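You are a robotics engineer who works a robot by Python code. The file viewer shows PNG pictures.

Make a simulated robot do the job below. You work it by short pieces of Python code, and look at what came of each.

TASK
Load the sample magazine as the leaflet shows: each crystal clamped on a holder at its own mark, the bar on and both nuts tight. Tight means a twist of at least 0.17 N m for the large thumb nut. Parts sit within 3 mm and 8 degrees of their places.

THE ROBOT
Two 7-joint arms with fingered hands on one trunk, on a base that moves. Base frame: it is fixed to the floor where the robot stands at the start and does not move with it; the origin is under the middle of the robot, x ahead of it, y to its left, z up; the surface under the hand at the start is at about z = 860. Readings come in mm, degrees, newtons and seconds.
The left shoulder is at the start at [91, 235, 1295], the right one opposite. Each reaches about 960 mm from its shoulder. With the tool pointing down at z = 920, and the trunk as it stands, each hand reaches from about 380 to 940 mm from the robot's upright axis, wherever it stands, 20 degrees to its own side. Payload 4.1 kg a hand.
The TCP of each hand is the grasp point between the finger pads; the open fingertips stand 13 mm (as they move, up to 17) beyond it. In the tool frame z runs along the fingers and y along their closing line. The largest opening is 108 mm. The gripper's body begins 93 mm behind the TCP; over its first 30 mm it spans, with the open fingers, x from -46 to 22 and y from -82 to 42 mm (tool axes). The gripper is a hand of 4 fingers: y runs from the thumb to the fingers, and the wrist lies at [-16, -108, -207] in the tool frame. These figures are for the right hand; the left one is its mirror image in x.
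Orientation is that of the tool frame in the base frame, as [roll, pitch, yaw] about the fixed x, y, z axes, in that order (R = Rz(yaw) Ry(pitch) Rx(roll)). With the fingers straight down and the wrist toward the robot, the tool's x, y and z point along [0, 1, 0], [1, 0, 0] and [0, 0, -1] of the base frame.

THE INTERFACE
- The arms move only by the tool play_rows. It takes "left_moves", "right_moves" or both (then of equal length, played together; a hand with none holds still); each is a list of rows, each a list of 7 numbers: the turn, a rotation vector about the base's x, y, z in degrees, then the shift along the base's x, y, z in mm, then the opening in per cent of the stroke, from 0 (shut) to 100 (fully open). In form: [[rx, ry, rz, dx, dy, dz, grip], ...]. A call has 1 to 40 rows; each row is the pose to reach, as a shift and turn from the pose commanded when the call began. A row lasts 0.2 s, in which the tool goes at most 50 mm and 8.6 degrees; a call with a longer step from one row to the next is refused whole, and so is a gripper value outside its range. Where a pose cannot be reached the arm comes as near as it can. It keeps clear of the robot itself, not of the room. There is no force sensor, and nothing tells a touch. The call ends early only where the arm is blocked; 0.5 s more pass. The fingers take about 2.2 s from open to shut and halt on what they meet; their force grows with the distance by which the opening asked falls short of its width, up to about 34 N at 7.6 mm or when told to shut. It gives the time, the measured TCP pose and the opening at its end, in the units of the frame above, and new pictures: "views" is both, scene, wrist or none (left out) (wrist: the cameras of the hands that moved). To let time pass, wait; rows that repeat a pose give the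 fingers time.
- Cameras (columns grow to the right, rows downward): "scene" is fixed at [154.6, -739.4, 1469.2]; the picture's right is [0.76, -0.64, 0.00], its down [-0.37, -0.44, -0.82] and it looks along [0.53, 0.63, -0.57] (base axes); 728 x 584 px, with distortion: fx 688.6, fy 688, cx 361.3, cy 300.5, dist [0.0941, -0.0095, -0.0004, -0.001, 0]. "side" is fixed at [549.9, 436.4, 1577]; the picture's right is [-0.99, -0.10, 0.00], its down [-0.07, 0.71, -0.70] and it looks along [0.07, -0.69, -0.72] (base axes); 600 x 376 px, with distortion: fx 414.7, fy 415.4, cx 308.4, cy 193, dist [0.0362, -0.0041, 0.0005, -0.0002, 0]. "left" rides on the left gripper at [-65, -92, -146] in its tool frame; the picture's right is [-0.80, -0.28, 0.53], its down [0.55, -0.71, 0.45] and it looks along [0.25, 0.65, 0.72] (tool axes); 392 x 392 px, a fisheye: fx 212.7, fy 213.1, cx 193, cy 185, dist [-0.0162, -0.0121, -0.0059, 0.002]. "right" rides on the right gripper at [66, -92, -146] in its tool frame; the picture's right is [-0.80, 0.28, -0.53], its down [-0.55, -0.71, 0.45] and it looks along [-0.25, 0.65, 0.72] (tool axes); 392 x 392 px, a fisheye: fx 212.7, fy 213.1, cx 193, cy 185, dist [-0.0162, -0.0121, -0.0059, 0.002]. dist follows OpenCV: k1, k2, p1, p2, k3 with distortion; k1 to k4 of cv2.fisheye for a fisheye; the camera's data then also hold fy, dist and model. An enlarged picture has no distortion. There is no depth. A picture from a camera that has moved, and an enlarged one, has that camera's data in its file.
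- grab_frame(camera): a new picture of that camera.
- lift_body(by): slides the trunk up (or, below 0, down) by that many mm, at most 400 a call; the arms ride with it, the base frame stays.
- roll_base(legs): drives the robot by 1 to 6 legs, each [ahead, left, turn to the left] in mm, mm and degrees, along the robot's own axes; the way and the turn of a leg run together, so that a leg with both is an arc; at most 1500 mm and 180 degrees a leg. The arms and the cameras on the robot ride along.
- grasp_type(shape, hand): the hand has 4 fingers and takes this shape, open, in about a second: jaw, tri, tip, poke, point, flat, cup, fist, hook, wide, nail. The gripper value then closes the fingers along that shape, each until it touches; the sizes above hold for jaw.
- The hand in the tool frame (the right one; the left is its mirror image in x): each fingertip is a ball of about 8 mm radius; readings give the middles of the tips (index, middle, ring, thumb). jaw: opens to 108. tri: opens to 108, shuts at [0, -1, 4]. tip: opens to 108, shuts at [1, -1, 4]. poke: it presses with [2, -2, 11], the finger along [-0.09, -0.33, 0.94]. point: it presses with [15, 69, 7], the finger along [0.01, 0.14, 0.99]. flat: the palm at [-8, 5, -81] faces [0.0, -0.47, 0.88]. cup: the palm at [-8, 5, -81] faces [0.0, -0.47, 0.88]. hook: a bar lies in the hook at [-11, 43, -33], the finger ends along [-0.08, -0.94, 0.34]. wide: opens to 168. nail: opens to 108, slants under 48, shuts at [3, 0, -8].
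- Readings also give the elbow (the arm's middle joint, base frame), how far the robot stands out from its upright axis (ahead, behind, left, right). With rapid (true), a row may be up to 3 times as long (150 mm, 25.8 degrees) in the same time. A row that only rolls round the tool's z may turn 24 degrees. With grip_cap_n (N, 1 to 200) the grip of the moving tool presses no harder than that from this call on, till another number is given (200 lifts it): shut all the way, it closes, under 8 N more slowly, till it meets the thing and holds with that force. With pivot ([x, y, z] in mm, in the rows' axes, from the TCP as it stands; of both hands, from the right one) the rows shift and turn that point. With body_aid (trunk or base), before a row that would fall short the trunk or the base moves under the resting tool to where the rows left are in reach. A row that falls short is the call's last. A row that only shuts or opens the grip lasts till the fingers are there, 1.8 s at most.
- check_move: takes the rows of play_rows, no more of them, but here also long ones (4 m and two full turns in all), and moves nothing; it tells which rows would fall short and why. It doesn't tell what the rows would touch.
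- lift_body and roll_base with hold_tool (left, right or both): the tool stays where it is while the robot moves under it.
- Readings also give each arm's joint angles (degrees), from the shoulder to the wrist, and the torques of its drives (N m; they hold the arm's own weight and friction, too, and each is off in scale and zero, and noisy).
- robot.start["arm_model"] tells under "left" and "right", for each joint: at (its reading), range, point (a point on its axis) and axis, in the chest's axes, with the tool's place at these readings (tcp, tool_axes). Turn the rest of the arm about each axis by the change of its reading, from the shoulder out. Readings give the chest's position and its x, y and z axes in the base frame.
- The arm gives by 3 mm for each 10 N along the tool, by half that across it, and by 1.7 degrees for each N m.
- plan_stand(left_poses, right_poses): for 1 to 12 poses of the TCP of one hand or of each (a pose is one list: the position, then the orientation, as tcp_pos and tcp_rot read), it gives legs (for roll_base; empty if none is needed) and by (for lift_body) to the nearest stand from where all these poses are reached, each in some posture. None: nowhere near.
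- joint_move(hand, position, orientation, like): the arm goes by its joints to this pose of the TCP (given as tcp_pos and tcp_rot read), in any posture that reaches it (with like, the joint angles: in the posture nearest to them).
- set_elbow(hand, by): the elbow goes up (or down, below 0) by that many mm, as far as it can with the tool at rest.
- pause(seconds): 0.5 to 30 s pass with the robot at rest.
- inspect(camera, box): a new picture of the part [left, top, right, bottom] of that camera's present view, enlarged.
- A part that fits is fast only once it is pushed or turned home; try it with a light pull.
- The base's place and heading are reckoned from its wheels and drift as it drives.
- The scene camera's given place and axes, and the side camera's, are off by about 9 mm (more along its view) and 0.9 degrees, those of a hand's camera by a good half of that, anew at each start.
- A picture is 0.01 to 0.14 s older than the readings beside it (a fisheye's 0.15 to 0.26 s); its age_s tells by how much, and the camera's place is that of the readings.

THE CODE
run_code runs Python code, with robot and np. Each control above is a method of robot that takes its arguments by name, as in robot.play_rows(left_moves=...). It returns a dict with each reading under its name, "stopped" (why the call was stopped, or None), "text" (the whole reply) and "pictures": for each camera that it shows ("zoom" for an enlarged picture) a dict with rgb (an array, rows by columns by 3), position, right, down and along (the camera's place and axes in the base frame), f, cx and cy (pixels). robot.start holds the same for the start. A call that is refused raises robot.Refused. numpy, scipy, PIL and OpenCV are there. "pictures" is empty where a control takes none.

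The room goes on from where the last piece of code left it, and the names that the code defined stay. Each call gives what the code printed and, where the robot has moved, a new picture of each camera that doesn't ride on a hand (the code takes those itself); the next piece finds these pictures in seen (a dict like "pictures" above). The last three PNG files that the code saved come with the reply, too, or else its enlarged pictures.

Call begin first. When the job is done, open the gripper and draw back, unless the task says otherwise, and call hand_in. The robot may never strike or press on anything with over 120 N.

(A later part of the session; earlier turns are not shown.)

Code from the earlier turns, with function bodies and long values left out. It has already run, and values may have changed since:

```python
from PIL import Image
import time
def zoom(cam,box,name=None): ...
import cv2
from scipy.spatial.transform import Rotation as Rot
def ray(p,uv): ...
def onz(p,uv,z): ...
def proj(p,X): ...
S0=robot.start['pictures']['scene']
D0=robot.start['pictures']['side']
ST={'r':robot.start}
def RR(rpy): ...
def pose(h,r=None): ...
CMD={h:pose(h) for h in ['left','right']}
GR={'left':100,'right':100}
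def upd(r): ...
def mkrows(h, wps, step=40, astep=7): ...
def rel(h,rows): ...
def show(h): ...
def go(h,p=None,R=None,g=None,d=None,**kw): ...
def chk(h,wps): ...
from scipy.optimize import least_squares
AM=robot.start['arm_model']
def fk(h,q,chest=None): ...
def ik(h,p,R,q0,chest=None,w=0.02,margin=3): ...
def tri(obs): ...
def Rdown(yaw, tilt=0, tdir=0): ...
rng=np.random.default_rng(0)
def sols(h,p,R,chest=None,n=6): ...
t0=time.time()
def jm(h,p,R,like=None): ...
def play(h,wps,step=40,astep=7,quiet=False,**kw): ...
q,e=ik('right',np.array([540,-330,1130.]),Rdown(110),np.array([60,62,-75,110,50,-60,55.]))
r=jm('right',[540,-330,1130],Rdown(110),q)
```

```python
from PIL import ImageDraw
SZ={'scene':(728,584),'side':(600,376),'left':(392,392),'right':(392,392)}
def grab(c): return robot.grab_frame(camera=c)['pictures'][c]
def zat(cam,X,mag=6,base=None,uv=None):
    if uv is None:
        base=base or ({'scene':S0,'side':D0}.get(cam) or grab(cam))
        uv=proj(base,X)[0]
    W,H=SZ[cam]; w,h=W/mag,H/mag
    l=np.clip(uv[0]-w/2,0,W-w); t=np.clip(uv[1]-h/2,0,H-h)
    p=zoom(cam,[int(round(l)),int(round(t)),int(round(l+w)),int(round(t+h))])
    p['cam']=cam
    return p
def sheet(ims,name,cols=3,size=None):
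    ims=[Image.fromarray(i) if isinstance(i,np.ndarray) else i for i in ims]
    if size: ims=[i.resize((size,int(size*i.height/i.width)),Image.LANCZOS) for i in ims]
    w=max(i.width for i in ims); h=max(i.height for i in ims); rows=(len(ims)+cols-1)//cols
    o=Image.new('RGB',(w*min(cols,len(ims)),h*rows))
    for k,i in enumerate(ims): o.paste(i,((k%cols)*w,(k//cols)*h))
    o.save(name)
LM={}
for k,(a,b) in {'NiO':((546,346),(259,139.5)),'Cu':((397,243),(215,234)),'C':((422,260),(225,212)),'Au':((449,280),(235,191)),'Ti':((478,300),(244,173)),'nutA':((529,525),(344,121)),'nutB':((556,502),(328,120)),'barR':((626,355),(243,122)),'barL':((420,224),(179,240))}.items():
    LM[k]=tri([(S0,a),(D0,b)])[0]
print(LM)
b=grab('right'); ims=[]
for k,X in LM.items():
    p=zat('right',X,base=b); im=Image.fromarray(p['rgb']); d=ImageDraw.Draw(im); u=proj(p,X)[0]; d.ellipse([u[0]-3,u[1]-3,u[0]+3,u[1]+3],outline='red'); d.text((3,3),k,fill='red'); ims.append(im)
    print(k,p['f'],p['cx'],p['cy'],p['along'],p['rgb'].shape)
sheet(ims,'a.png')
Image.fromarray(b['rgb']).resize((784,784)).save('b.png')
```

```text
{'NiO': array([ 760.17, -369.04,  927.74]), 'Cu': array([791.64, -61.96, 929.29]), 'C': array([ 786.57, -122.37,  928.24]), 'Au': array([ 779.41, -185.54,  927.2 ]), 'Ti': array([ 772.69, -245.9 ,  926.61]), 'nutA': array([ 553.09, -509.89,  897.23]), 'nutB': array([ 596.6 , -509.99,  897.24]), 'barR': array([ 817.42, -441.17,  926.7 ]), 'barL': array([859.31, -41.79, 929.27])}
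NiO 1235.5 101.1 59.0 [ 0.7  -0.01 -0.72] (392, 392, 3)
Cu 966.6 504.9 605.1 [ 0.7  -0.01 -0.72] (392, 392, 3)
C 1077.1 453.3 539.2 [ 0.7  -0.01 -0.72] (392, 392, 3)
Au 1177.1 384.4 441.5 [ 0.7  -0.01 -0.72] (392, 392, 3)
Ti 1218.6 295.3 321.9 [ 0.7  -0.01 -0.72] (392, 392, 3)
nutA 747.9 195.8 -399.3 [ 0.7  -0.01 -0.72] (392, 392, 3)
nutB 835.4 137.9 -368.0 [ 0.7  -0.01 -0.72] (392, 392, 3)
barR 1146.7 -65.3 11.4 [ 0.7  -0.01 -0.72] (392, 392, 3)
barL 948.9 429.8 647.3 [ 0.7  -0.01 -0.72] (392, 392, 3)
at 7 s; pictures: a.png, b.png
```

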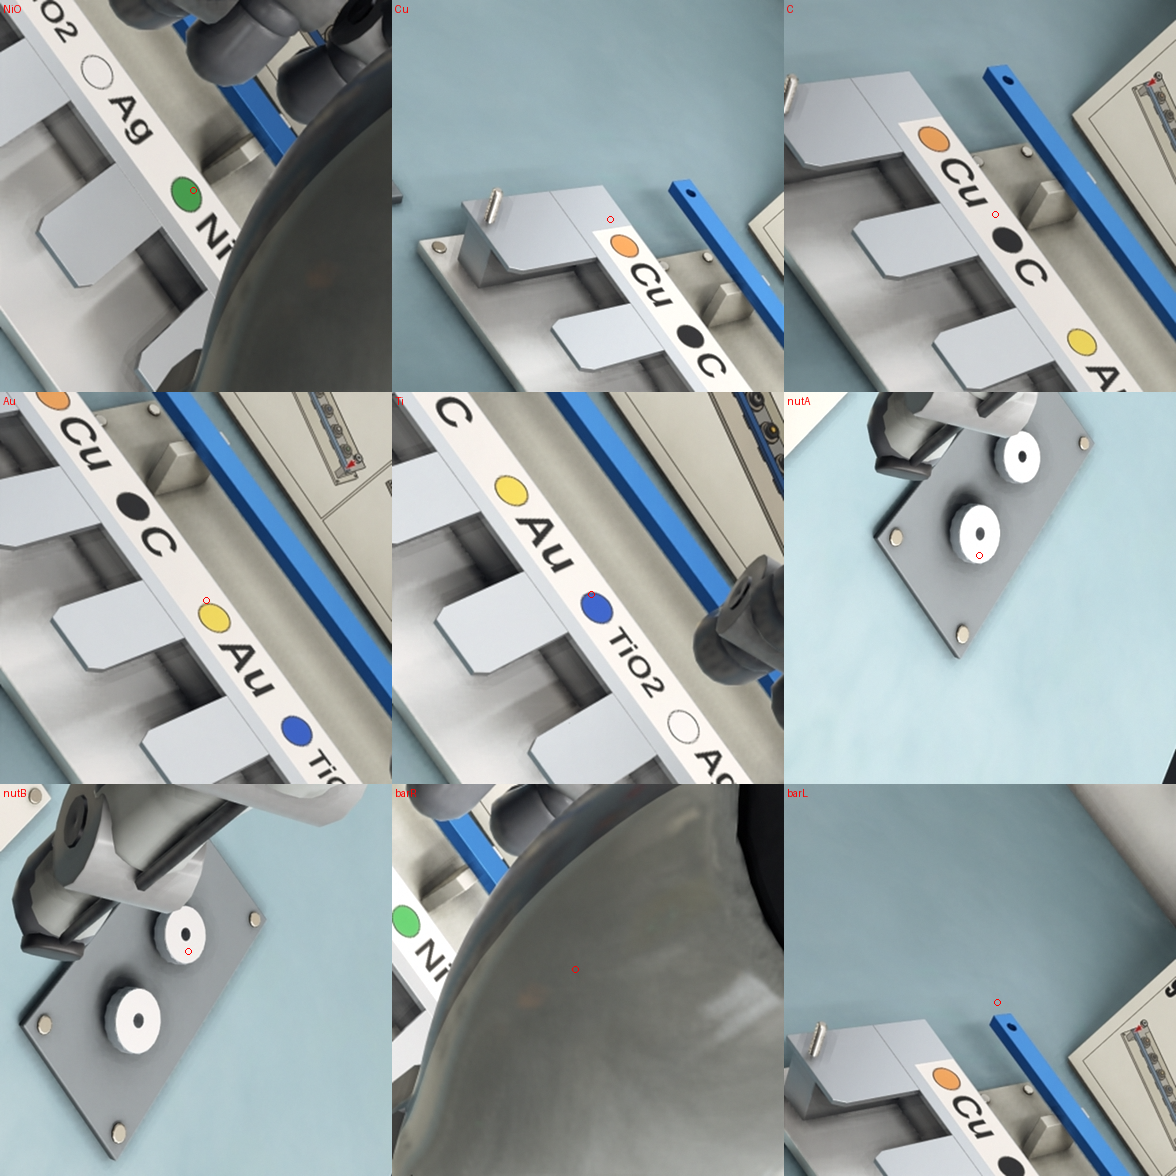

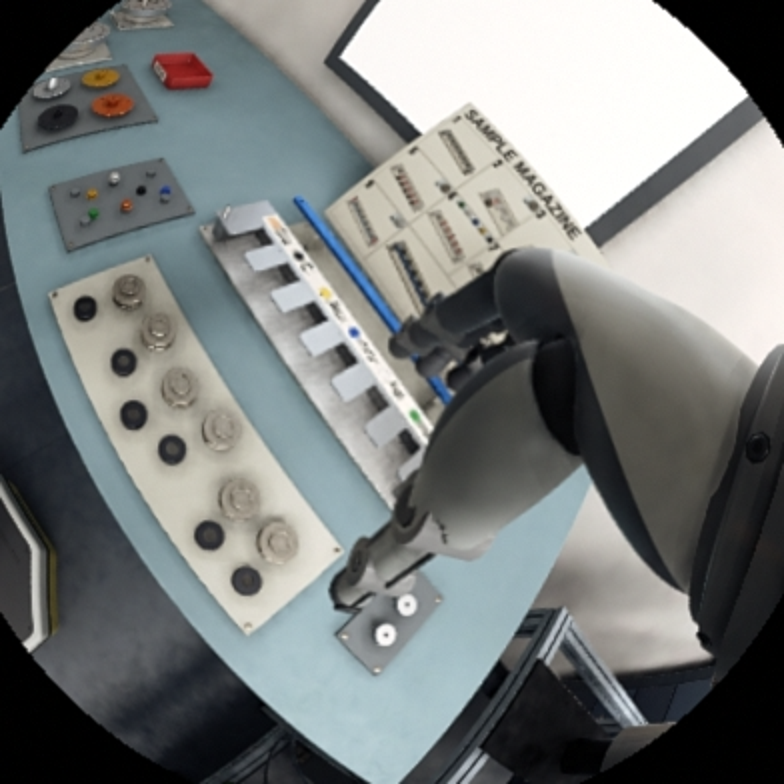

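```python
def find_ell(p,X,dia,tol=0.3,rad=25,chans=(0,1,2),maxres=0.06):
    # finds an ellipse of physical diameter dia near X; rad: search radius in mm
    im=cv2.GaussianBlur(p['rgb'],(0,0),0.8); u=proj(p,X)[0]
    dist=np.linalg.norm(X-p['position']); zc=(X-p['position'])@p['along']
    C=[]
    for ch in chans:
        g=im[:,:,ch]
        for th in range(20,250,6):
            cs,_=cv2.findContours((g>th).astype(np.uint8),cv2.RETR_LIST,cv2.CHAIN_APPROX_NONE)
            for c in cs:
                if len(c)<14 or len(c)>900: continue
                (cx,cy),(a,b),an=cv2.fitEllipse(c)
                if min(a,b)<3 or not np.isfinite(a*b): continue
                d0=ray(p,[cx,cy])[0]
                off=np.linalg.norm(np.cross(X-p['position'],d0))
                if off>rad: continue
                P=c[:,0,:].astype(float)
                D=ray(p,P); ang=np.linalg.norm(D-d0,axis=1).max()*dist*2
                if abs(ang/dia-1)>tol: continue
                t=np.radians(an); Q=(P-[cx,cy])@np.array([[np.cos(t),-np.sin(t)],[np.sin(t),np.cos(t)]])
                res=np.std(np.hypot(Q[:,0]/(a/2),Q[:,1]/(b/2)))
                if res>maxres+0.6/min(a,b): continue
                C.append((cx,cy,off,ang))
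    if not C: return None
    C=np.array(C)
    n=np.array([(np.hypot(*(C[:,:2]-c[:2]).T)<1.5).sum() for c in C])
    ok=n>=4
    if not ok.any(): return None
    k=np.argmin(np.where(ok,C[:,2]-0.05*np.minimum(n,20),1e9))
    m=np.hypot(*(C[:,:2]-C[k,:2]).T)<1.5
    return np.median(C[m,:2],0),np.median(C[m,3]),int(m.sum())
DIA={'NiO':14,'Cu':14,'C':14,'Au':14,'Ti':14,'nutA':6,'nutB':6,'barR':6.5,'barL':6.5}
OBS=[]
def camd(p): return {k:v for k,v in p.items() if k!='rgb'}
def collect(cam,keys=None,vid=None,rad=22,corr=None):
    b=grab(cam); ims=[]; 
    for k in keys or DIA:
        X=LM[k]
        bb=corr(b,cam) if corr else b
        if (X-bb['position'])@bb['along']/np.linalg.norm(X-bb['position'])<0.62: continue
        u=proj(bb,X)[0]
        if not(8<u[0]<SZ[cam][0]-8 and 8<u[1]<SZ[cam][1]-8): continue
        p=zat(cam,None,uv=u); pc=corr(p,cam) if corr else p
        f=find_ell(pc,X,DIA[k],rad=rad)
        if f is None: continue
        OBS.append(dict(cam=cam,k=k,uv=f[0],p=camd(p),vid=vid,pose=pose(cam) if cam in('left','right') else None))
        u=f[0]; im=Image.fromarray(p['rgb']); d=ImageDraw.Draw(im); d.ellipse([u[0]-1.5,u[1]-1.5,u[0]+1.5,u[1]+1.5],fill='red')
        im=im.crop((int(u[0]-50),int(u[1]-50),int(u[0]+50),int(u[1]+50))); ImageDraw.Draw(im).text((2,2),f'{vid} {k} {f[1]:.1f}',fill='red'); ims.append(im)
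    return ims
t0=time.time()
ims=collect('right',vid='r0')+collect('scene',vid='s')+collect('side',vid='d')+collect('left',vid='l0')
sheet(ims,'a.png',cols=9); print(time.time()-t0)
```

```text
59.58260130882263
at 7 s; pictures: a.png
```

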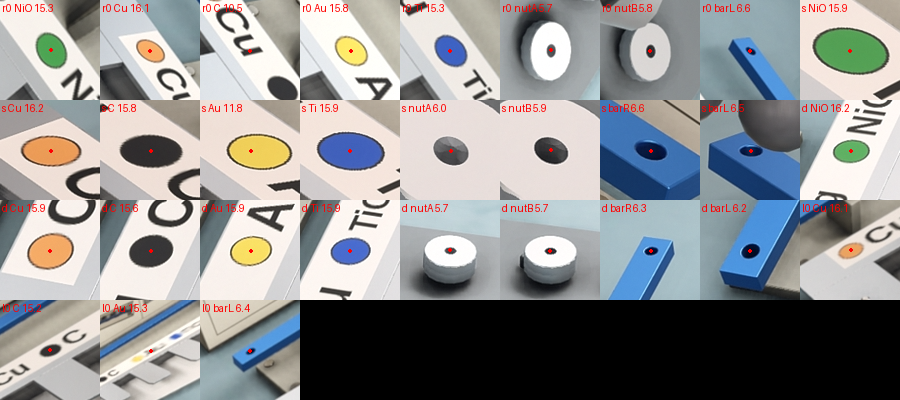

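```python
for k in ['NiO','Cu','C','Au','Ti']: DIA[k]=16
OBS=[o for o in OBS if (o['vid'],o['k']) not in [('r0','C'),('l0','Au')]]
CAL={c:np.zeros(6) for c in SZ}
def corr(p,cam=None,c=None):
    cam=cam or p['cam']; c=CAL[cam] if c is None else c
    A=np.stack([p['right'],p['down'],p['along']],1)
    U,_,Vt=np.linalg.svd(A); A=U@Vt
    B=A@Rot.from_rotvec(np.radians(c[3:])).as_matrix()
    q=dict(p); q['position']=p['position']+A@c[:3]; q['right'],q['down'],q['along']=B.T
    return q
def BA(verbose=True,spose=(0.25,0.06)):
    keys=sorted(set(o['k'] for o in OBS)); cams=list(SZ)
    vids=sorted(set(o['vid'] for o in OBS if o['cam'] in('left','right')))
    pre=[]
    for o in OBS:
        A=np.stack([o['p']['right'],o['p']['down'],o['p']['along']],1); U,_,Vt=np.linalg.svd(A); A=U@Vt
        n=(np.array(o['uv'])-[o['p']['cx'],o['p']['cy']])/o['p']['f']; d=np.r_[n,1]; d/=np.linalg.norm(d)
        pre.append((A,d))
    As=np.array([a for a,d in pre]); Ds=np.array([d for a,d in pre]); Ps=np.array([o['p']['position'] for o in OBS])
    ci=np.array([cams.index(o['cam']) for o in OBS]); ki=np.array([keys.index(o['k']) for o in OBS])
    vi=np.array([vids.index(o['vid']) if o['vid'] in vids else len(vids) for o in OBS])
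    nk=len(keys); nv=len(vids)
    def res(x):
        c=x[:24].reshape(4,6); L=x[24:24+3*nk].reshape(-1,3); V=np.r_[x[24+3*nk:].reshape(-1,6),np.zeros((1,6))]
        cc=c[ci]+V[vi]
        Xc=np.einsum('nji,nj->ni',As,L[ki]-Ps)-cc[:,:3]
        Xc=Rot.from_rotvec(np.radians(cc[:,3:])).inv().apply(Xc)
        return np.cross(Xc,Ds),c,V
    def f(x):
        e,c,V=res(x)
        e=e/0.15; n=np.linalg.norm(e,axis=1,keepdims=True); e=e*np.sqrt(np.log1p(n**2/9)*9)/np.maximum(n,1e-9)
        pr=c/np.array([[9,9,12,.9,.9,.9]]*2+[[4,4,6,.5,.5,.5]]*2)
        return np.r_[e.ravel(),pr.ravel(),(V[:-1]/np.r_[[spose[0]]*3,[spose[1]]*3]).ravel()]
    x0=np.r_[np.concatenate([CAL[c] for c in cams]),np.concatenate([LM[k] for k in keys]),np.zeros(6*nv)]
    s=least_squares(f,x0,max_nfev=100)
    e,c,V=res(s.x); e=np.linalg.norm(e,axis=1)
    sd=np.sqrt(np.diag(np.linalg.inv(s.jac.T@s.jac)))
    for i,cn in enumerate(cams): CAL[cn]=c[i]
    for i,k in enumerate(keys): LM[k]=s.x[24+3*i:27+3*i]
    if verbose:
        for i,cn in enumerate(cams): print(cn,c[i],'sd',sd[6*i:6*i+6],'rms',np.sqrt(np.mean(e[ci==i]**2)) if (ci==i).any() else None)
        for i,k in enumerate(keys): print(k,LM[k],sd[24+3*i:27+3*i])
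        print('bad',[(o['vid'],o['k'],round(x,2)) for o,x in zip(OBS,e) if x>0.6])
        print('view rms',np.sqrt((V[:-1]**2).mean(0)))
BA()
```

```text
scene [-0.1   8.48 14.41 -0.52  0.59  0.34] sd [4.83 5.23 6.89 0.32 0.31 0.34] rms 0.6190471552747525
side [-0.84 -0.63 -1.49 -0.18 -0.76 -0.16] sd [5.09 5.66 6.57 0.34 0.32 0.31] rms 0.04095875640813638
left [-0.33  1.19 -2.76  0.09 -0.06  0.03] sd [3.46 3.29 4.04 0.35 0.35 0.29] rms 0.022026056581217462
right [ 2.07 -0.54 -0.67 -0.45 -0.02 -0.14] sd [3.17 3.24 4.07 0.31 0.35 0.28] rms 0.059447509259543986
Au [ 793.8  -191.36  907.6 ] [5.46 4.02 5.68]
C [ 800.72 -130.04  907.36] [5.52 3.94 5.75]
Cu [807.51 -68.64 907.28] [5.59 3.9  5.82]
NiO [ 773.61 -375.71  907.81] [5.43 4.72 5.69]
Ti [ 787.2  -252.88  907.61] [5.43 4.19 5.66]
barL [878.99 -48.62 906.92] [6.21 4.04 6.05]
barR [ 834.56 -448.68  907.63] [5.96 5.26 5.94]
nutA [ 563.52 -516.65  883.45] [4.69 5.35 5.7 ]
nutB [ 606.34 -516.55  883.61] [4.83 5.4  5.75]
bad [('s', 'Au', np.float64(1.86))]
view rms [0.01 0.   0.   0.   0.   0.  ]
at 7 s; pictures: none, as the robot has not moved
```

```python
OBS=[o for o in OBS if (o['vid'],o['k']) not in [('s','Au')]]
views=[([600,-400,1060],Rdown(90)),([680,-430,1060],Rdown(70,10,0)),([700,-250,1060],Rdown(100,15,0)),([680,-150,1050],Rdown(135,0))]
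ims=[]
for i,(p,R) in enumerate(views):
    print(chk('right',[(p,R)]).split('\n')[0])
    go('right',p,R); robot.pause(seconds=0.6); upd(robot.pause(seconds=0.5)); print(ST['r']['right_joint angles'],ST['r']['right_elbow'])
    ims+=collect('right',vid=f'r{i+1}',corr=corr,rad=10)
sheet(ims,'a.png',cols=9)
BA()
```

```text
every row is in reach
right t 8.4 pos [ 599.8 -397.  1060.6] rot [-179.7, -0.1, 90.2] open 107.9 err [-0.2  3.   0.6] [0.1 0.3 0.2]
[53.1, 90.0, -65.6, 124.9, 52.2, -52.4, 64.3] [210.4, -599.0, 1327.6]
every row is in reach
right t 10.9 pos [ 680.3 -428.2 1062.2] rot [-170.5, 3.2, 70.1] open 107.9 err [0.3 1.8 2.2] [ 0.22  0.02 -0.19]
[64.9, 75.7, -68.3, 103.3, 63.2, -71.9, 66.9] [298.6, -558.3, 1306.7]
every row is in reach
right t 13.5 pos [ 697.  -246.6 1062.4] rot [-165.0, -2.7, 99.8] open 107.9 err [-3.   3.4  2.4] [0.09 0.24 0.14]
[71.0, 61.1, -67.0, 100.9, 74.1, -70.3, 47.4] [372.6, -493.4, 1288.6]
every row is in reach
right t 16.8 pos [ 679.9 -150.4 1049.3] rot [-179.8, 0.0, 135.1] open 107.9 err [-0.1 -0.4 -0.7] [-0.14  0.14  0.1 ]
[67.1, 58.8, -66.3, 109.0, 70.7, -52.7, 22.7] [374.9, -490.3, 1259.2]
scene [ 2.25  5.24 14.12 -0.5   0.33  0.21] sd [1.69 2.67 2.32 0.13 0.13 0.16] rms 0.048296632101150115
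side [ 0.78 -0.88 -6.47 -0.22 -0.91 -0.4 ] sd [2.71 3.13 2.7  0.17 0.14 0.13] rms 0.04304936510758188
left [-2.99  2.51 -5.36 -0.07 -0.22 -0.18] sd [2.7  2.66 2.6  0.25 0.25 0.21] rms 0.03437603007953076
right [ 2.91 -3.28 -2.22 -0.39 -0.19 -0.33] sd [1.36 0.94 1.38 0.1  0.1  0.11] rms 1.7763352810780204
Au [ 794.43 -187.51  909.92] [0.92 1.07 1.73]
C [ 801.02 -126.03  909.73] [1.   1.09 1.73]
Cu [807.48 -64.48 909.67] [1.07 1.15 1.74]
NiO [ 774.98 -372.11  910.1 ] [0.84 1.04 1.77]
Ti [ 787.99 -249.01  909.97] [0.87 1.04 1.73]
barL [878.93 -44.07 909.33] [1.19 1.29 1.78]
barR [ 836.42 -444.85  909.78] [0.99 1.21 1.86]
nutA [ 565.36 -514.3   885.78] [0.76 0.83 1.79]
nutB [ 608.22 -513.95  885.9 ] [0.8  0.88 1.79]
bad [('r2', 'nutB', np.float64(5.96)), ('r4', 'barL', np.float64(8.27))]
view rms [0.05 0.09 0.08 0.05 0.04 0.02]
at 18 s; pictures: scene, side, a.png
```

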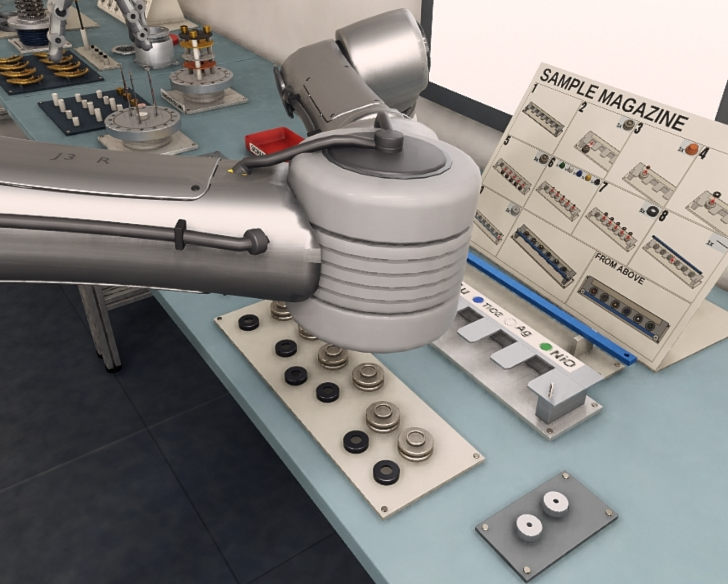

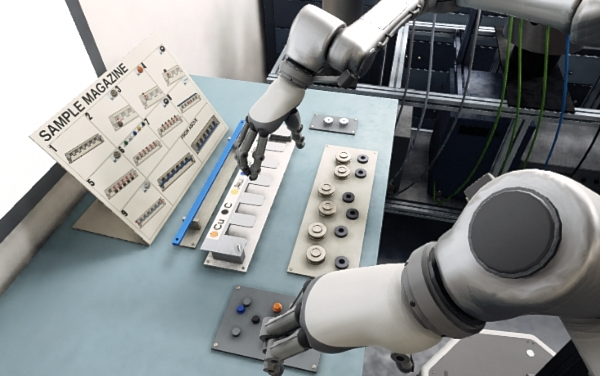

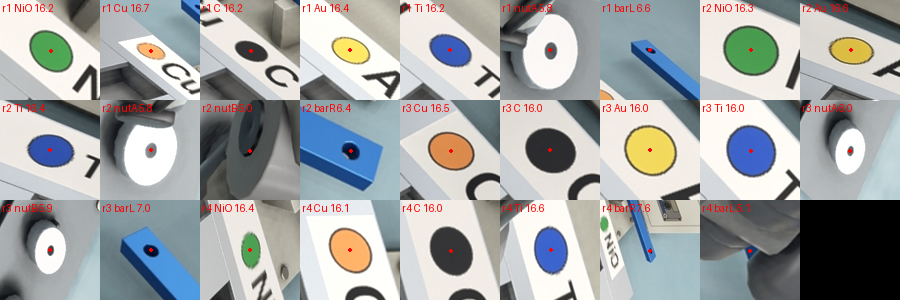

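```python
OBS=[o for o in OBS if (o['vid'],o['k']) not in [('r2','nutB'),('r4','barL'),('r4','barR')]]
def settle(s=0.8):
    return upd(robot.pause(seconds=s))
views=[([720,-200,1030],Rdown(120,25,180)),([720,-260,1030],Rdown(120,25,-90)),([730,-340,1020],Rdown(100,25,60)),([640,-470,1000],Rdown(70,10,-90))]
ims=[]
for i,(p,R) in enumerate(views):
    t=chk('right',[(p,R)]); print(t.split('\n')[0])
    if 'every row' not in t: continue
    go('right',p,R); settle(); print(ST['r']['right_joint angles'],ST['r']['right_elbow'])
    ims+=collect('right',vid=f'r{i+5}',corr=corr,rad=4)
sheet(ims,'a.png',cols=9)
BA()
```

```text
every row is in reach
right t 19.5 pos [ 719.4 -200.1 1029. ] rot [157.9, 12.2, 117.5] open 107.9 err [-0.6 -0.1 -1. ] [ 0.05 -0.1  -0.1 ]
[45.7, 57.7, -57.2, 111.7, 19.3, -45.5, 47.0] [317.0, -517.7, 1162.4]
every row is in reach
right t 22.1 pos [ 719.9 -261.7 1030.6] rot [167.0, -21.6, 122.6] open 107.9 err [-0.1 -1.7  0.6] [0.05 0.17 0.15]
[59.1, 68.6, -63.3, 95.9, 101.6, -30.6, 6.2] [319.9, -541.0, 1254.6]
every row is in reach
right t 24.9 pos [ 729.7 -339.4 1019.3] rot [-163.3, 18.5, 102.4] open 107.9 err [-0.3  0.6 -0.7] [ 0.38  0.1  -0.4 ]
[78.1, 60.3, -85.6, 93.8, 63.6, -69.5, 42.0] [387.3, -478.4, 1305.5]
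every row is in reach
right t 27.6 pos [ 639.3 -471.6  999.5] rot [-176.6, -9.3, 69.8] open 107.9 err [-0.7 -1.6 -0.5] [-0.1  -0.02  0.08]
[54.1, 87.0, -74.8, 109.1, 53.5, -43.5, 77.9] [222.1, -597.6, 1312.8]
scene [ 1.16 11.12 17.12 -0.41  0.42  0.3 ] sd [1.28 2.07 1.38 0.11 0.08 0.12] rms 0.035533211374517634
side [-0.99  2.77 -1.03 -0.18 -0.78 -0.25] sd [1.89 2.27 1.72 0.12 0.1  0.09] rms 0.06847462529241909
left [-0.88  3.04 -2.02 -0.03 -0.16  0.04] sd [2.55 2.54 2.3  0.23 0.25 0.2 ] rms 0.04583236997581756
right [ 1.1  -0.49  1.4  -0.42 -0.24 -0.16] sd [0.53 0.43 0.46 0.07 0.06 0.07] rms 0.1052445178019369
Au [ 793.98 -188.69  905.07] [0.52 0.55 0.58]
C [ 800.67 -127.22  905.04] [0.55 0.59 0.59]
Cu [807.3  -65.71 905.06] [0.59 0.63 0.61]
NiO [ 773.96 -373.13  905.14] [0.51 0.52 0.57]
Ti [ 787.36 -250.14  905.07] [0.5  0.53 0.57]
barL [878.72 -45.5  904.83] [0.68 0.7  0.65]
barR [ 835.01 -445.96  904.99] [0.61 0.61 0.64]
nutA [ 564.2  -514.67  880.76] [0.48 0.46 0.7 ]
nutB [ 606.99 -514.4   880.86] [0.5  0.48 0.68]
bad []
view rms [0.12 0.16 0.3  0.05 0.06 0.02]
at 28 s; pictures: scene, side, a.png
```

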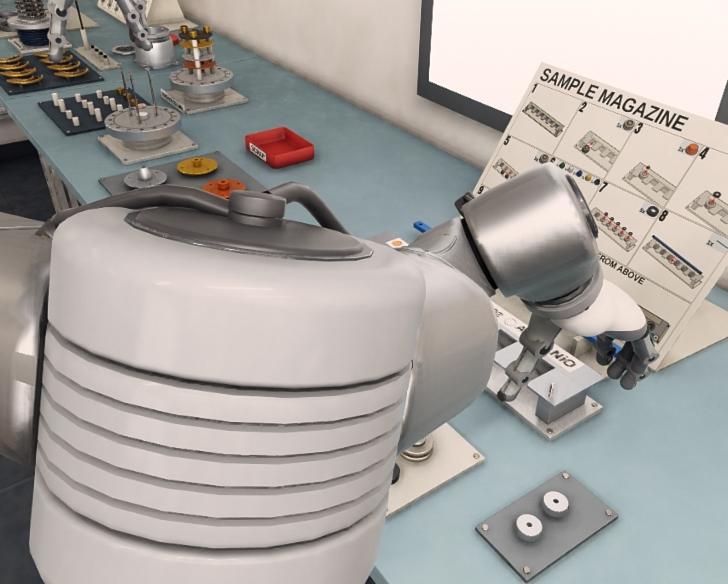

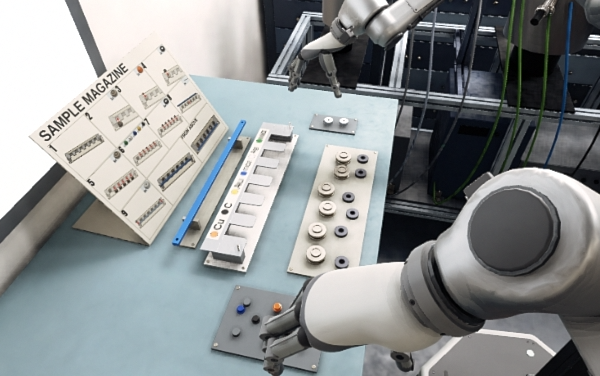

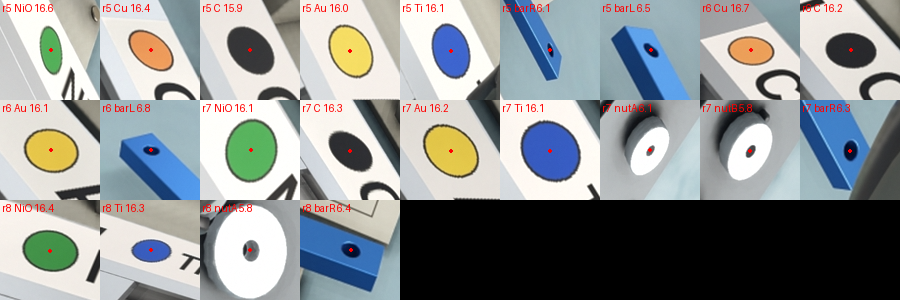

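```python
for q in [[0,15,0,90,0,0,0],[-20,20,0,110,0,0,0],[-30,25,0,120,0,-30,0],[-30,30,-10,125,40,-40,40],[-10,30,-20,130,40,-60,40]]:
    p,Rt,pts=fk('right',q); print(q,p,Rot.from_matrix(Rt).as_euler('xyz',degrees=True),'elbow',pts[3],'wrist',pts[5],'px',proj(S0,[pts[3],pts[5],p]).round().tolist())
for P,R in [([400,-330,1000],Rdown(90,30,180)),([380,-250,1000],Rdown(120,30,200)),([380,-600,1000],Rdown(60,30,150))]:
    q,e=ik('right',np.array(P,float),R,np.array([0,30,-20,120,20,-50,40.])); p,Rt,pts=fk('right',q); print(P,q,e,'elbow',pts[3],'wrist',pts[5],'px',proj(S0,[pts[3],pts[5],p]).round().tolist())
```

```text
[0, 15, 0, 90, 0, 0, 0] [ 663.81 -403.26  863.85] [126.8   15.07  89.94] elbow [ 103.05 -337.92  916.38] wrist [ 433.22 -409.08  903.95] px [[-40.0, 701.0], [361.0, 524.0], [506.0, 438.0]]
[-20, 20, 0, 110, 0, 0, 0] [ 524.36 -426.48  889.15] [127.12  19.9   90.95] elbow [ -37.16 -365.73  938.98] wrist [ 294.05 -432.51  930.83] px [[-323.0, 905.0], [249.0, 616.0], [439.0, 496.0]]
[-30, 25, 0, 120, 0, -30, 0] [ 412.21 -474.52  820.12] [158.29  23.99  94.18] elbow [-101.91 -389.34  974.88] wrist [ 232.04 -440.55  965.72] px [[-564.0, 1061.0], [178.0, 650.0], [389.0, 638.0]]
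[-30, 30, -10, 125, 40, -40, 40] [ 369.08 -272.81  782.63] [-172.34  -43.56   69.25] elbow [ -99.98 -414.34  987.22] wrist [ 236.7  -397.06  930.46] px [[-589.0, 1115.0], [164.0, 629.0], [242.0, 547.0]]
[-10, 30, -20, 130, 40, -60, 40] [ 432.34 -154.75  851.89] [-174.64  -40.21   92.37] elbow [  31.57 -420.63  949.98] wrist [ 350.18 -310.28 1006.41] px [[-161.0, 880.0], [223.0, 432.0], [230.0, 421.0]]
[400, -330, 1000] [-19.99  85.59 -39.99 141.   -48.88 -52.87 113.54] 14.801687190826502 elbow [  31.15 -617.78 1239.31] wrist [ 201.72 -362.09 1110.25] px [[-647.0, 1354.0], [48.0, 471.0], [287.0, 431.0]]
[380, -250, 1000] [ -6.03  90.95 -51.76 141.   -58.87 -33.98 111.73] 6.808482596248374 elbow [  73.76 -621.94 1266.98] wrist [ 212.01 -356.8  1121.03] px [[-380.0, 1078.0], [57.0, 448.0], [221.0, 392.0]]
[380, -600, 1000] [-31.38  31.71  23.46 134.23   7.1  -50.4   37.28] 0.0040920908892149955 elbow [-106.78 -438.24 1006.52] wrist [ 201.   -515.48 1125.03] px [[-666.0, 1197.0], [148.0, 629.0], [484.0, 660.0]]
at 28 s; pictures: none, as the robot has not moved
```

```python
go('right',[560,-500,1080],Rdown(70,10,180))
q,e=ik('right',np.array([350,-610,1020.]),Rdown(60,30,150),np.array([-31,31,23,134,7,-50,37.])); print(q,e)
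PARK_R=([350,-610,1020],Rdown(60,30,150),q)
r=jm('right',*PARK_R)
views=[([640,60,1060],Rdown(80)),([700,-60,1030],Rdown(60,15,0)),([720,-120,1030],Rdown(60,25,90))]
ims=[]
for i,(p,R) in enumerate(views):
    t=chk('left',[(p,R)]); print(t.split('\n')[0])
    if 'every row' not in t: continue
    go('left',p,R); settle(); print(ST['r']['left_joint angles'],ST['r']['left_elbow'])
    ims+=collect('left',vid=f'l{i+1}',corr=corr,rad=6)
sheet(ims,'a.png',cols=9)
BA(spose=(0.4,0.1))
```

```text
right t 30.0 pos [ 559.9 -498.2 1083.2] rot [170.7, -3.5, 70.2] open 107.9 err [-0.1  1.8  3.2] [ 0.13  0.07 -0.07]
[-36.6   33.29  28.14 137.11  11.89 -49.4   37.43] 0.0020008646394088477
right t 33.8 pos [ 349.5 -609.  1020. ] rot [149.9, 0.2, 60.2] open 107.9 err [-0.5  1.   0. ] [-0.22  0.01  0.2 ]
[-36.9, 33.2, 28.2, 137.6, 11.6, -49.2, 37.6] [-138.8, -444.5, 1029.2]
every row is in reach
left t 36.4 pos [ 638.    60.1 1060.9] rot [179.8, 0.1, 79.9] open 108.0 err [-2.   0.1  0.9] [-0.13 -0.18 -0.1 ]
[61.8, 41.2, -59.9, 118.4, 40.1, -88.2, 71.8] [417.0, 407.4, 1185.0]
every row is in reach
left t 38.5 pos [ 701.1  -62.4 1030.5] rot [-166.6, 7.6, 61.1] open 108.0 err [ 1.1 -2.4  0.5] [0.02 0.37 0.2 ]
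[71.9, 23.3, -59.4, 82.8, 63.2, -75.2, 41.8] [458.2, 277.4, 1203.5]
every row is in reach
left t 40.7 pos [ 721.2 -119.3 1029.7] rot [166.7, 21.5, 57.4] open 108.0 err [ 1.2  0.7 -0.3] [-0.11 -0.12 -0.04]
[58.8, 22.0, -54.6, 88.9, 42.3, -50.2, 50.4] [425.1, 296.5, 1120.3]
scene [ 1.15 10.52 16.23 -0.42  0.45  0.4 ] sd [1.45 2.17 1.54 0.12 0.1  0.13] rms 0.04626237606782719
side [-1.58  0.21 -1.94 -0.29 -0.75 -0.23] sd [1.84 2.   1.81 0.11 0.11 0.1 ] rms 0.08321992708683094
left [-2.    3.59 -3.73  0.03 -0.14 -0.13] sd [0.76 0.77 0.72 0.1  0.1  0.09] rms 0.08012253792479206
right [ 1.8  -0.53  1.27 -0.45 -0.23 -0.09] sd [0.65 0.53 0.58 0.08 0.08 0.08] rms 0.07375012217511276
Au [ 794.25 -189.29  905.62] [0.72 0.7  0.75]
C [ 800.95 -127.88  905.74] [0.75 0.74 0.76]
Cu [807.7  -66.36 905.72] [0.79 0.79 0.79]
NiO [ 774.05 -373.72  905.53] [0.71 0.67 0.77]
Ti [ 787.56 -250.72  905.59] [0.7  0.68 0.75]
barL [879.24 -46.16 905.44] [0.9  0.87 0.84]
barR [ 835.11 -446.67  905.24] [0.82 0.78 0.84]
nutA [ 564.05 -515.    881.13] [0.65 0.64 0.88]
nutB [ 606.86 -514.8   881.24] [0.67 0.66 0.87]
bad []
view rms [0.19 0.23 0.36 0.05 0.06 0.06]
at 41 s; pictures: scene, side, a.png
```

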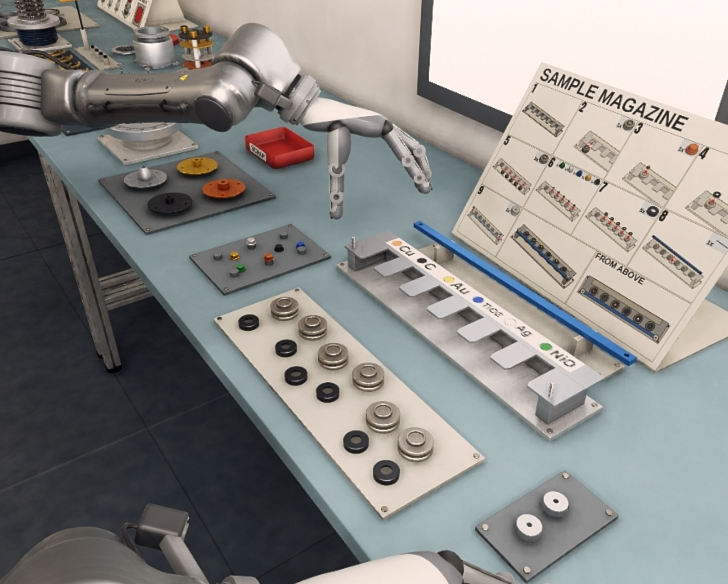

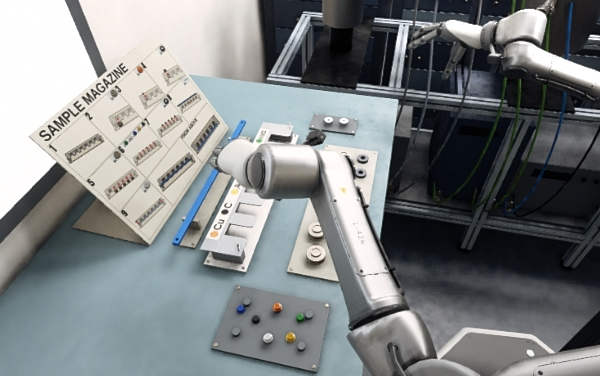

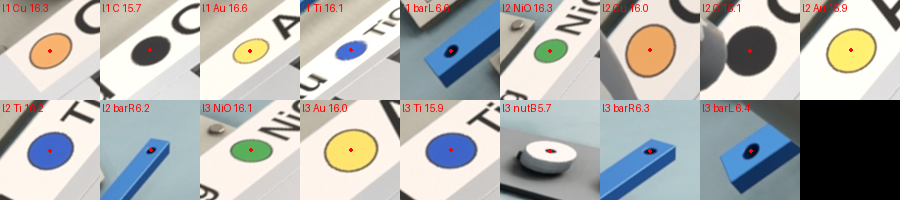

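```python
go('left',[640,60,1100],Rdown(80))
PARK_L=([520,400,1170],Rdown(100))
print(chk('left',[PARK_L]).split('\n')[0])
go('left',*PARK_L); print(ST['r']['left_joint angles'],ST['r']['left_elbow'])
SC=corr(S0,'scene'); DC=corr(D0,'side')
def Z(cam,X,mag=6):
    base={'scene':SC,'side':DC}.get(cam) or corr(grab(cam),cam)
    return corr(zat(cam,X,mag,base=base))
def grid(p,step=50,scale=1):
    im=Image.fromarray(p['rgb']); 
    if scale!=1: im=im.resize((int(im.width*scale),int(im.height*scale)),Image.BICUBIC)
    d=ImageDraw.Draw(im)
    for x in range(0,p['rgb'].shape[1],step): d.line([x*scale,0,x*scale,6],fill='red'); d.text((x*scale+2,6),str(x),fill='red')
    for y in range(0,p['rgb'].shape[0],step): d.line([0,y*scale,6,y*scale],fill='red'); d.text((8,y*scale),str(y),fill='red')
    return im
A1=Z('scene',[730,-420,910]); B1=Z('side',[730,-420,910]); A2=Z('scene',[770,-60,910]); B2=Z('side',[770,-60,910])
sheet([grid(A1),grid(B1)],'a.png',cols=2); sheet([grid(A2),grid(B2)],'b.png',cols=2)
```

```text
left t 43.1 pos [ 635.8   58.  1102. ] rot [179.3, 0.3, 79.8] open 108.0 err [-4.2 -2.   2. ] [-0.42 -0.64 -0.2 ]
every row is in reach
left t 46.3 pos [ 518.4  401.1 1169.3] rot [179.7, 0.1, 99.8] open 108.0 err [-1.6  1.1 -0.7] [-0.05 -0.31 -0.2 ]
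[23.2, 94.0, -14.9, 138.3, 64.6, -75.2, 68.0] [144.0, 616.9, 1329.6]
at 46 s; pictures: scene, side, a.png, b.png
```

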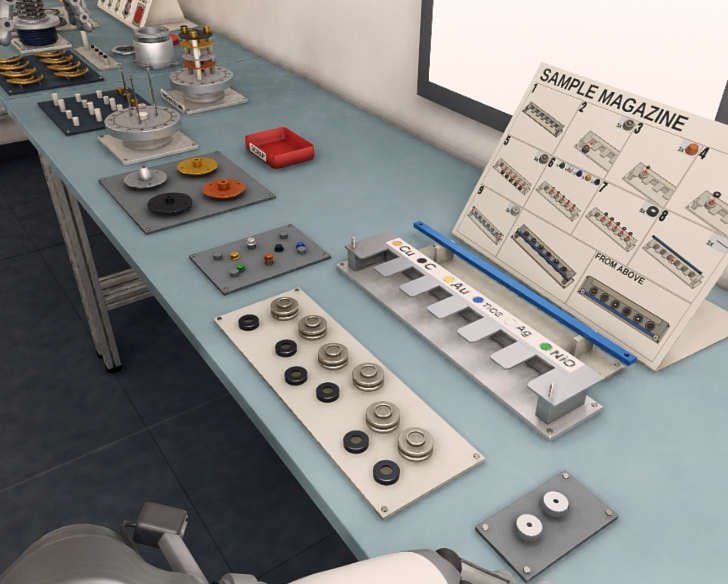

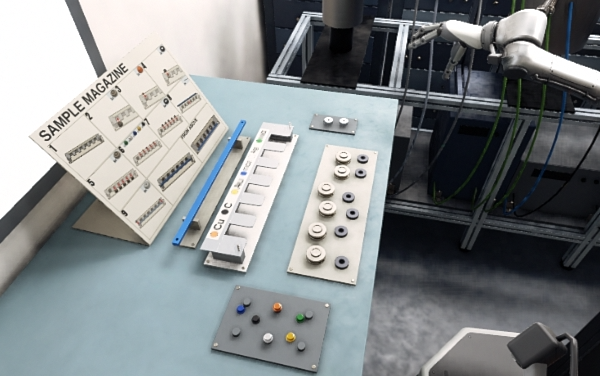

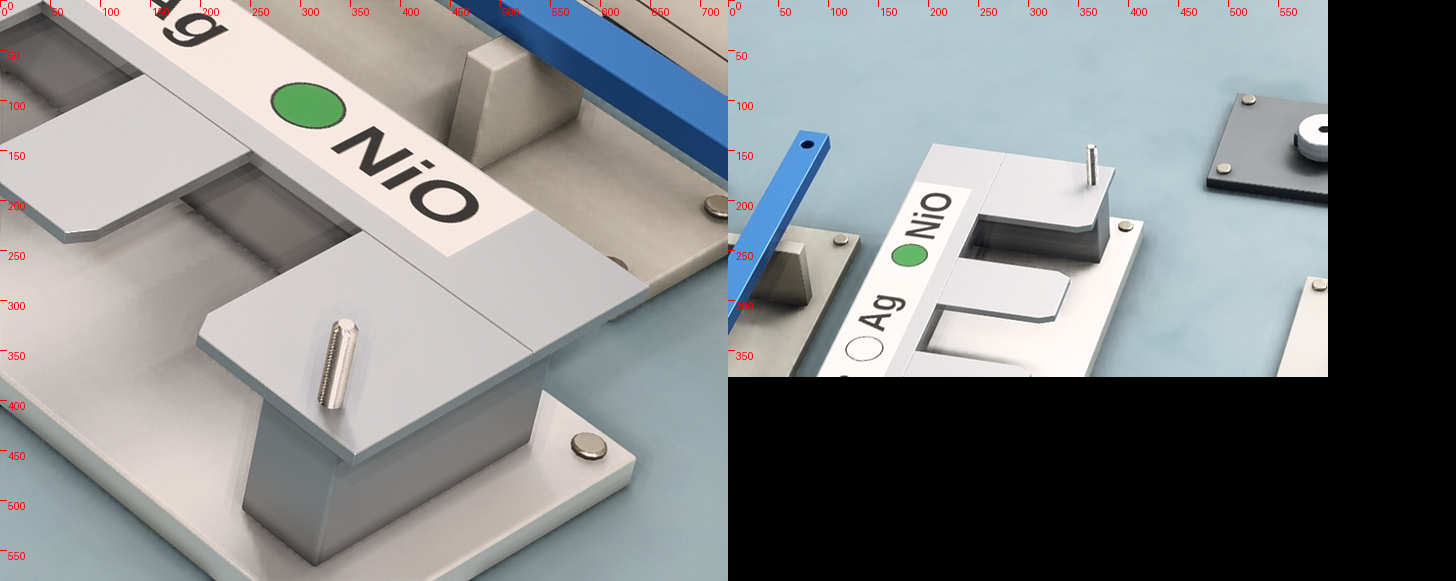

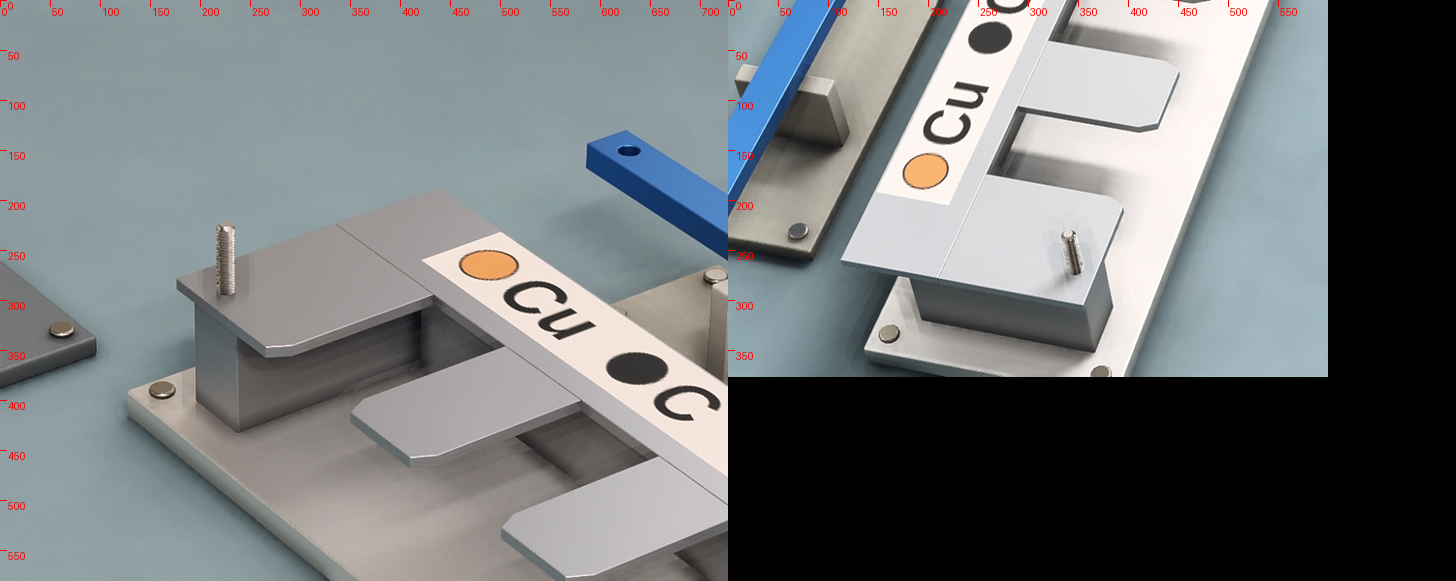

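```python
PT={}
for k,(a,b) in {'bR':((651,288),(205,144)),'fR':((354,456),(387,168)),'sR':((534,353),(278,153)),'s6R':((362,231),(251,214)),'s6L':((251,151),(231,257)),'tipR':((347,324),(363.5,146))}.items():
    PT[k],e=tri([(A1,a),(B1,b)]); print(k,PT[k],e)
for k,(a,b) in {'bL':((440,188),(113,260)),'fL':((177,280),(357,305)),'sL':((335,224),(211,277)),'s1L':((433,295),(259,174)),'s1R':((504,346),(290,106)),'tipL':((225,227),(341,233.5))}.items():
    PT[k],e=tri([(A2,a),(B2,b)]); print(k,PT[k],e)
P=np.array([PT[k] for k in PT if 'tip' not in k]+[LM[k] for k in ['Cu','C','Au','Ti','NiO']]); c=P.mean(0); n=np.linalg.svd(P-c)[2][2]; n*=np.sign(n[2]); print(n,np.degrees(np.arccos(n[2])),(P-c)@n)
v=LM['Cu']-LM['NiO']; v/=np.linalg.norm(v); v-=n*(v@n); v/=np.linalg.norm(v); u=np.cross(v,n); print(u,v,np.degrees(np.arctan2(-v[0],v[1])))
MO=(PT['sR']+PT['sL'])/2; MO-=n*((MO-c)@n); MA=np.stack([u,v,n],1)
def toM(X): return (np.array(X)-MO)@MA
def frM(m): return MO+np.array(m,float)@MA.T
for k in PT: print(k,toM(PT[k]))
for k in LM: print(k,toM(LM[k]))
def ondeck(p,uv,h=0):
    d=ray(p,uv); t=((frM([0,0,h])-p['position'])@n)/(d@n); return toM(p['position']+d*t[:,None])
print(ondeck(A1,[(63,233),(98,231),(197,337),(207,313),(143,74)]))
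print(ondeck(A2,[(268,349),(299,344),(351,408),(362,398),(411,458),(443,455),(581,400),(658,457)]))
```

```text
bR [ 779.14 -453.61  904.74] [0.22, 0.22]
fR [ 695.01 -444.13  904.85] [0.03, 0.03]
sR [ 745.07 -449.73  905.11] [0.05, 0.05]
s6R [ 749.6  -405.49  904.99] [0.18, 0.18]
s6L [ 752.85 -375.11  905.26] [0.14, 0.14]
tipR [ 703.23 -432.24  925.23] [0.25, 0.25]
bL [825.99 -27.44 905.2 ] [0.26, 0.26]
fL [741.47 -18.46 905.2 ] [0.28, 0.28]
sL [791.57 -23.89 905.55] [0.12, 0.12]
s1L [786.7  -67.69 905.36] [0.12, 0.12]
s1R [783.33 -98.08 905.48] [0.01, 0.01]
tipL [747.07 -31.84 924.94] [0.04, 0.04]
[-0. -0.  1.] 0.2241779233023201 [-0.46 -0.04  0.03 -0.13  0.11 -0.45 -0.13  0.03 -0.12  0.04  0.16  0.25  0.19  0.23  0.3 ]
[ 0.99 -0.11  0.  ] [0.11 0.99 0.  ] -6.246895898954318
bR [  34.35 -214.34   -0.46]
fR [ -50.31 -214.07   -0.04]
sR [   0.06 -214.19    0.03]
s6R [  -0.25 -169.72   -0.13]
s6L [  -0.33 -139.17    0.11]
tipR [ -43.36 -201.33   20.3 ]
bL [ 34.55 214.4   -0.45]
fL [-50.45 214.13  -0.13]
sL [ -0.06 214.19   0.03]
s1L [ -0.13 170.12  -0.12]
s1R [ -0.17 139.54   0.04]
tipL [-43.36 201.46  19.59]
NiO [  20.6  -135.47    0.3 ]
Cu [ 20.6  173.73   0.16]
C [ 20.58 111.83   0.25]
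Au [20.61 50.06  0.19]
Ti [ 20.64 -11.73   0.23]
nutA [-172.88 -298.8   -23.21]
nutB [-130.34 -293.93  -23.27]
barR [  89.23 -201.35   -0.19]
barL [ 89.52 201.58  -0.41]
[[ -50.44 -135.68   -0.  ]
 [ -44.16 -139.27   -0.  ]
 [ -50.69 -173.34   -0.  ]
 [ -43.97 -169.47   -0.  ]
 [  -0.14 -107.86   -0.  ]]
[[-49.99 172.52  -0.  ]
 [-42.19 170.02  -0.  ]
 [-48.77 137.95  -0.  ]
 [-43.86 140.14   0.  ]
 [-49.83 111.24  -0.  ]
 [-42.66 107.87  -0.  ]
 [  0.21 108.38  -0.  ]
 [ -0.3   77.35   0.  ]]
at 46 s; pictures: none, as the robot has not moved
```

```python
n=np.array([0,0,1.]); v[2]=0; v/=np.linalg.norm(v); u=np.cross(v,n); MA=np.stack([u,v,n],1); MO[2]=905.2; MYAW=np.degrees(np.arctan2(u[1],u[0]))
A3=Z('scene',[540,-355,875]); B3=Z('side',[540,-355,875])
sheet([grid(A3,scale=1.5)],'a.png'); sheet([grid(B3,scale=2)],'b.png')
```

```text
at 46 s; pictures: a.png, b.png
```

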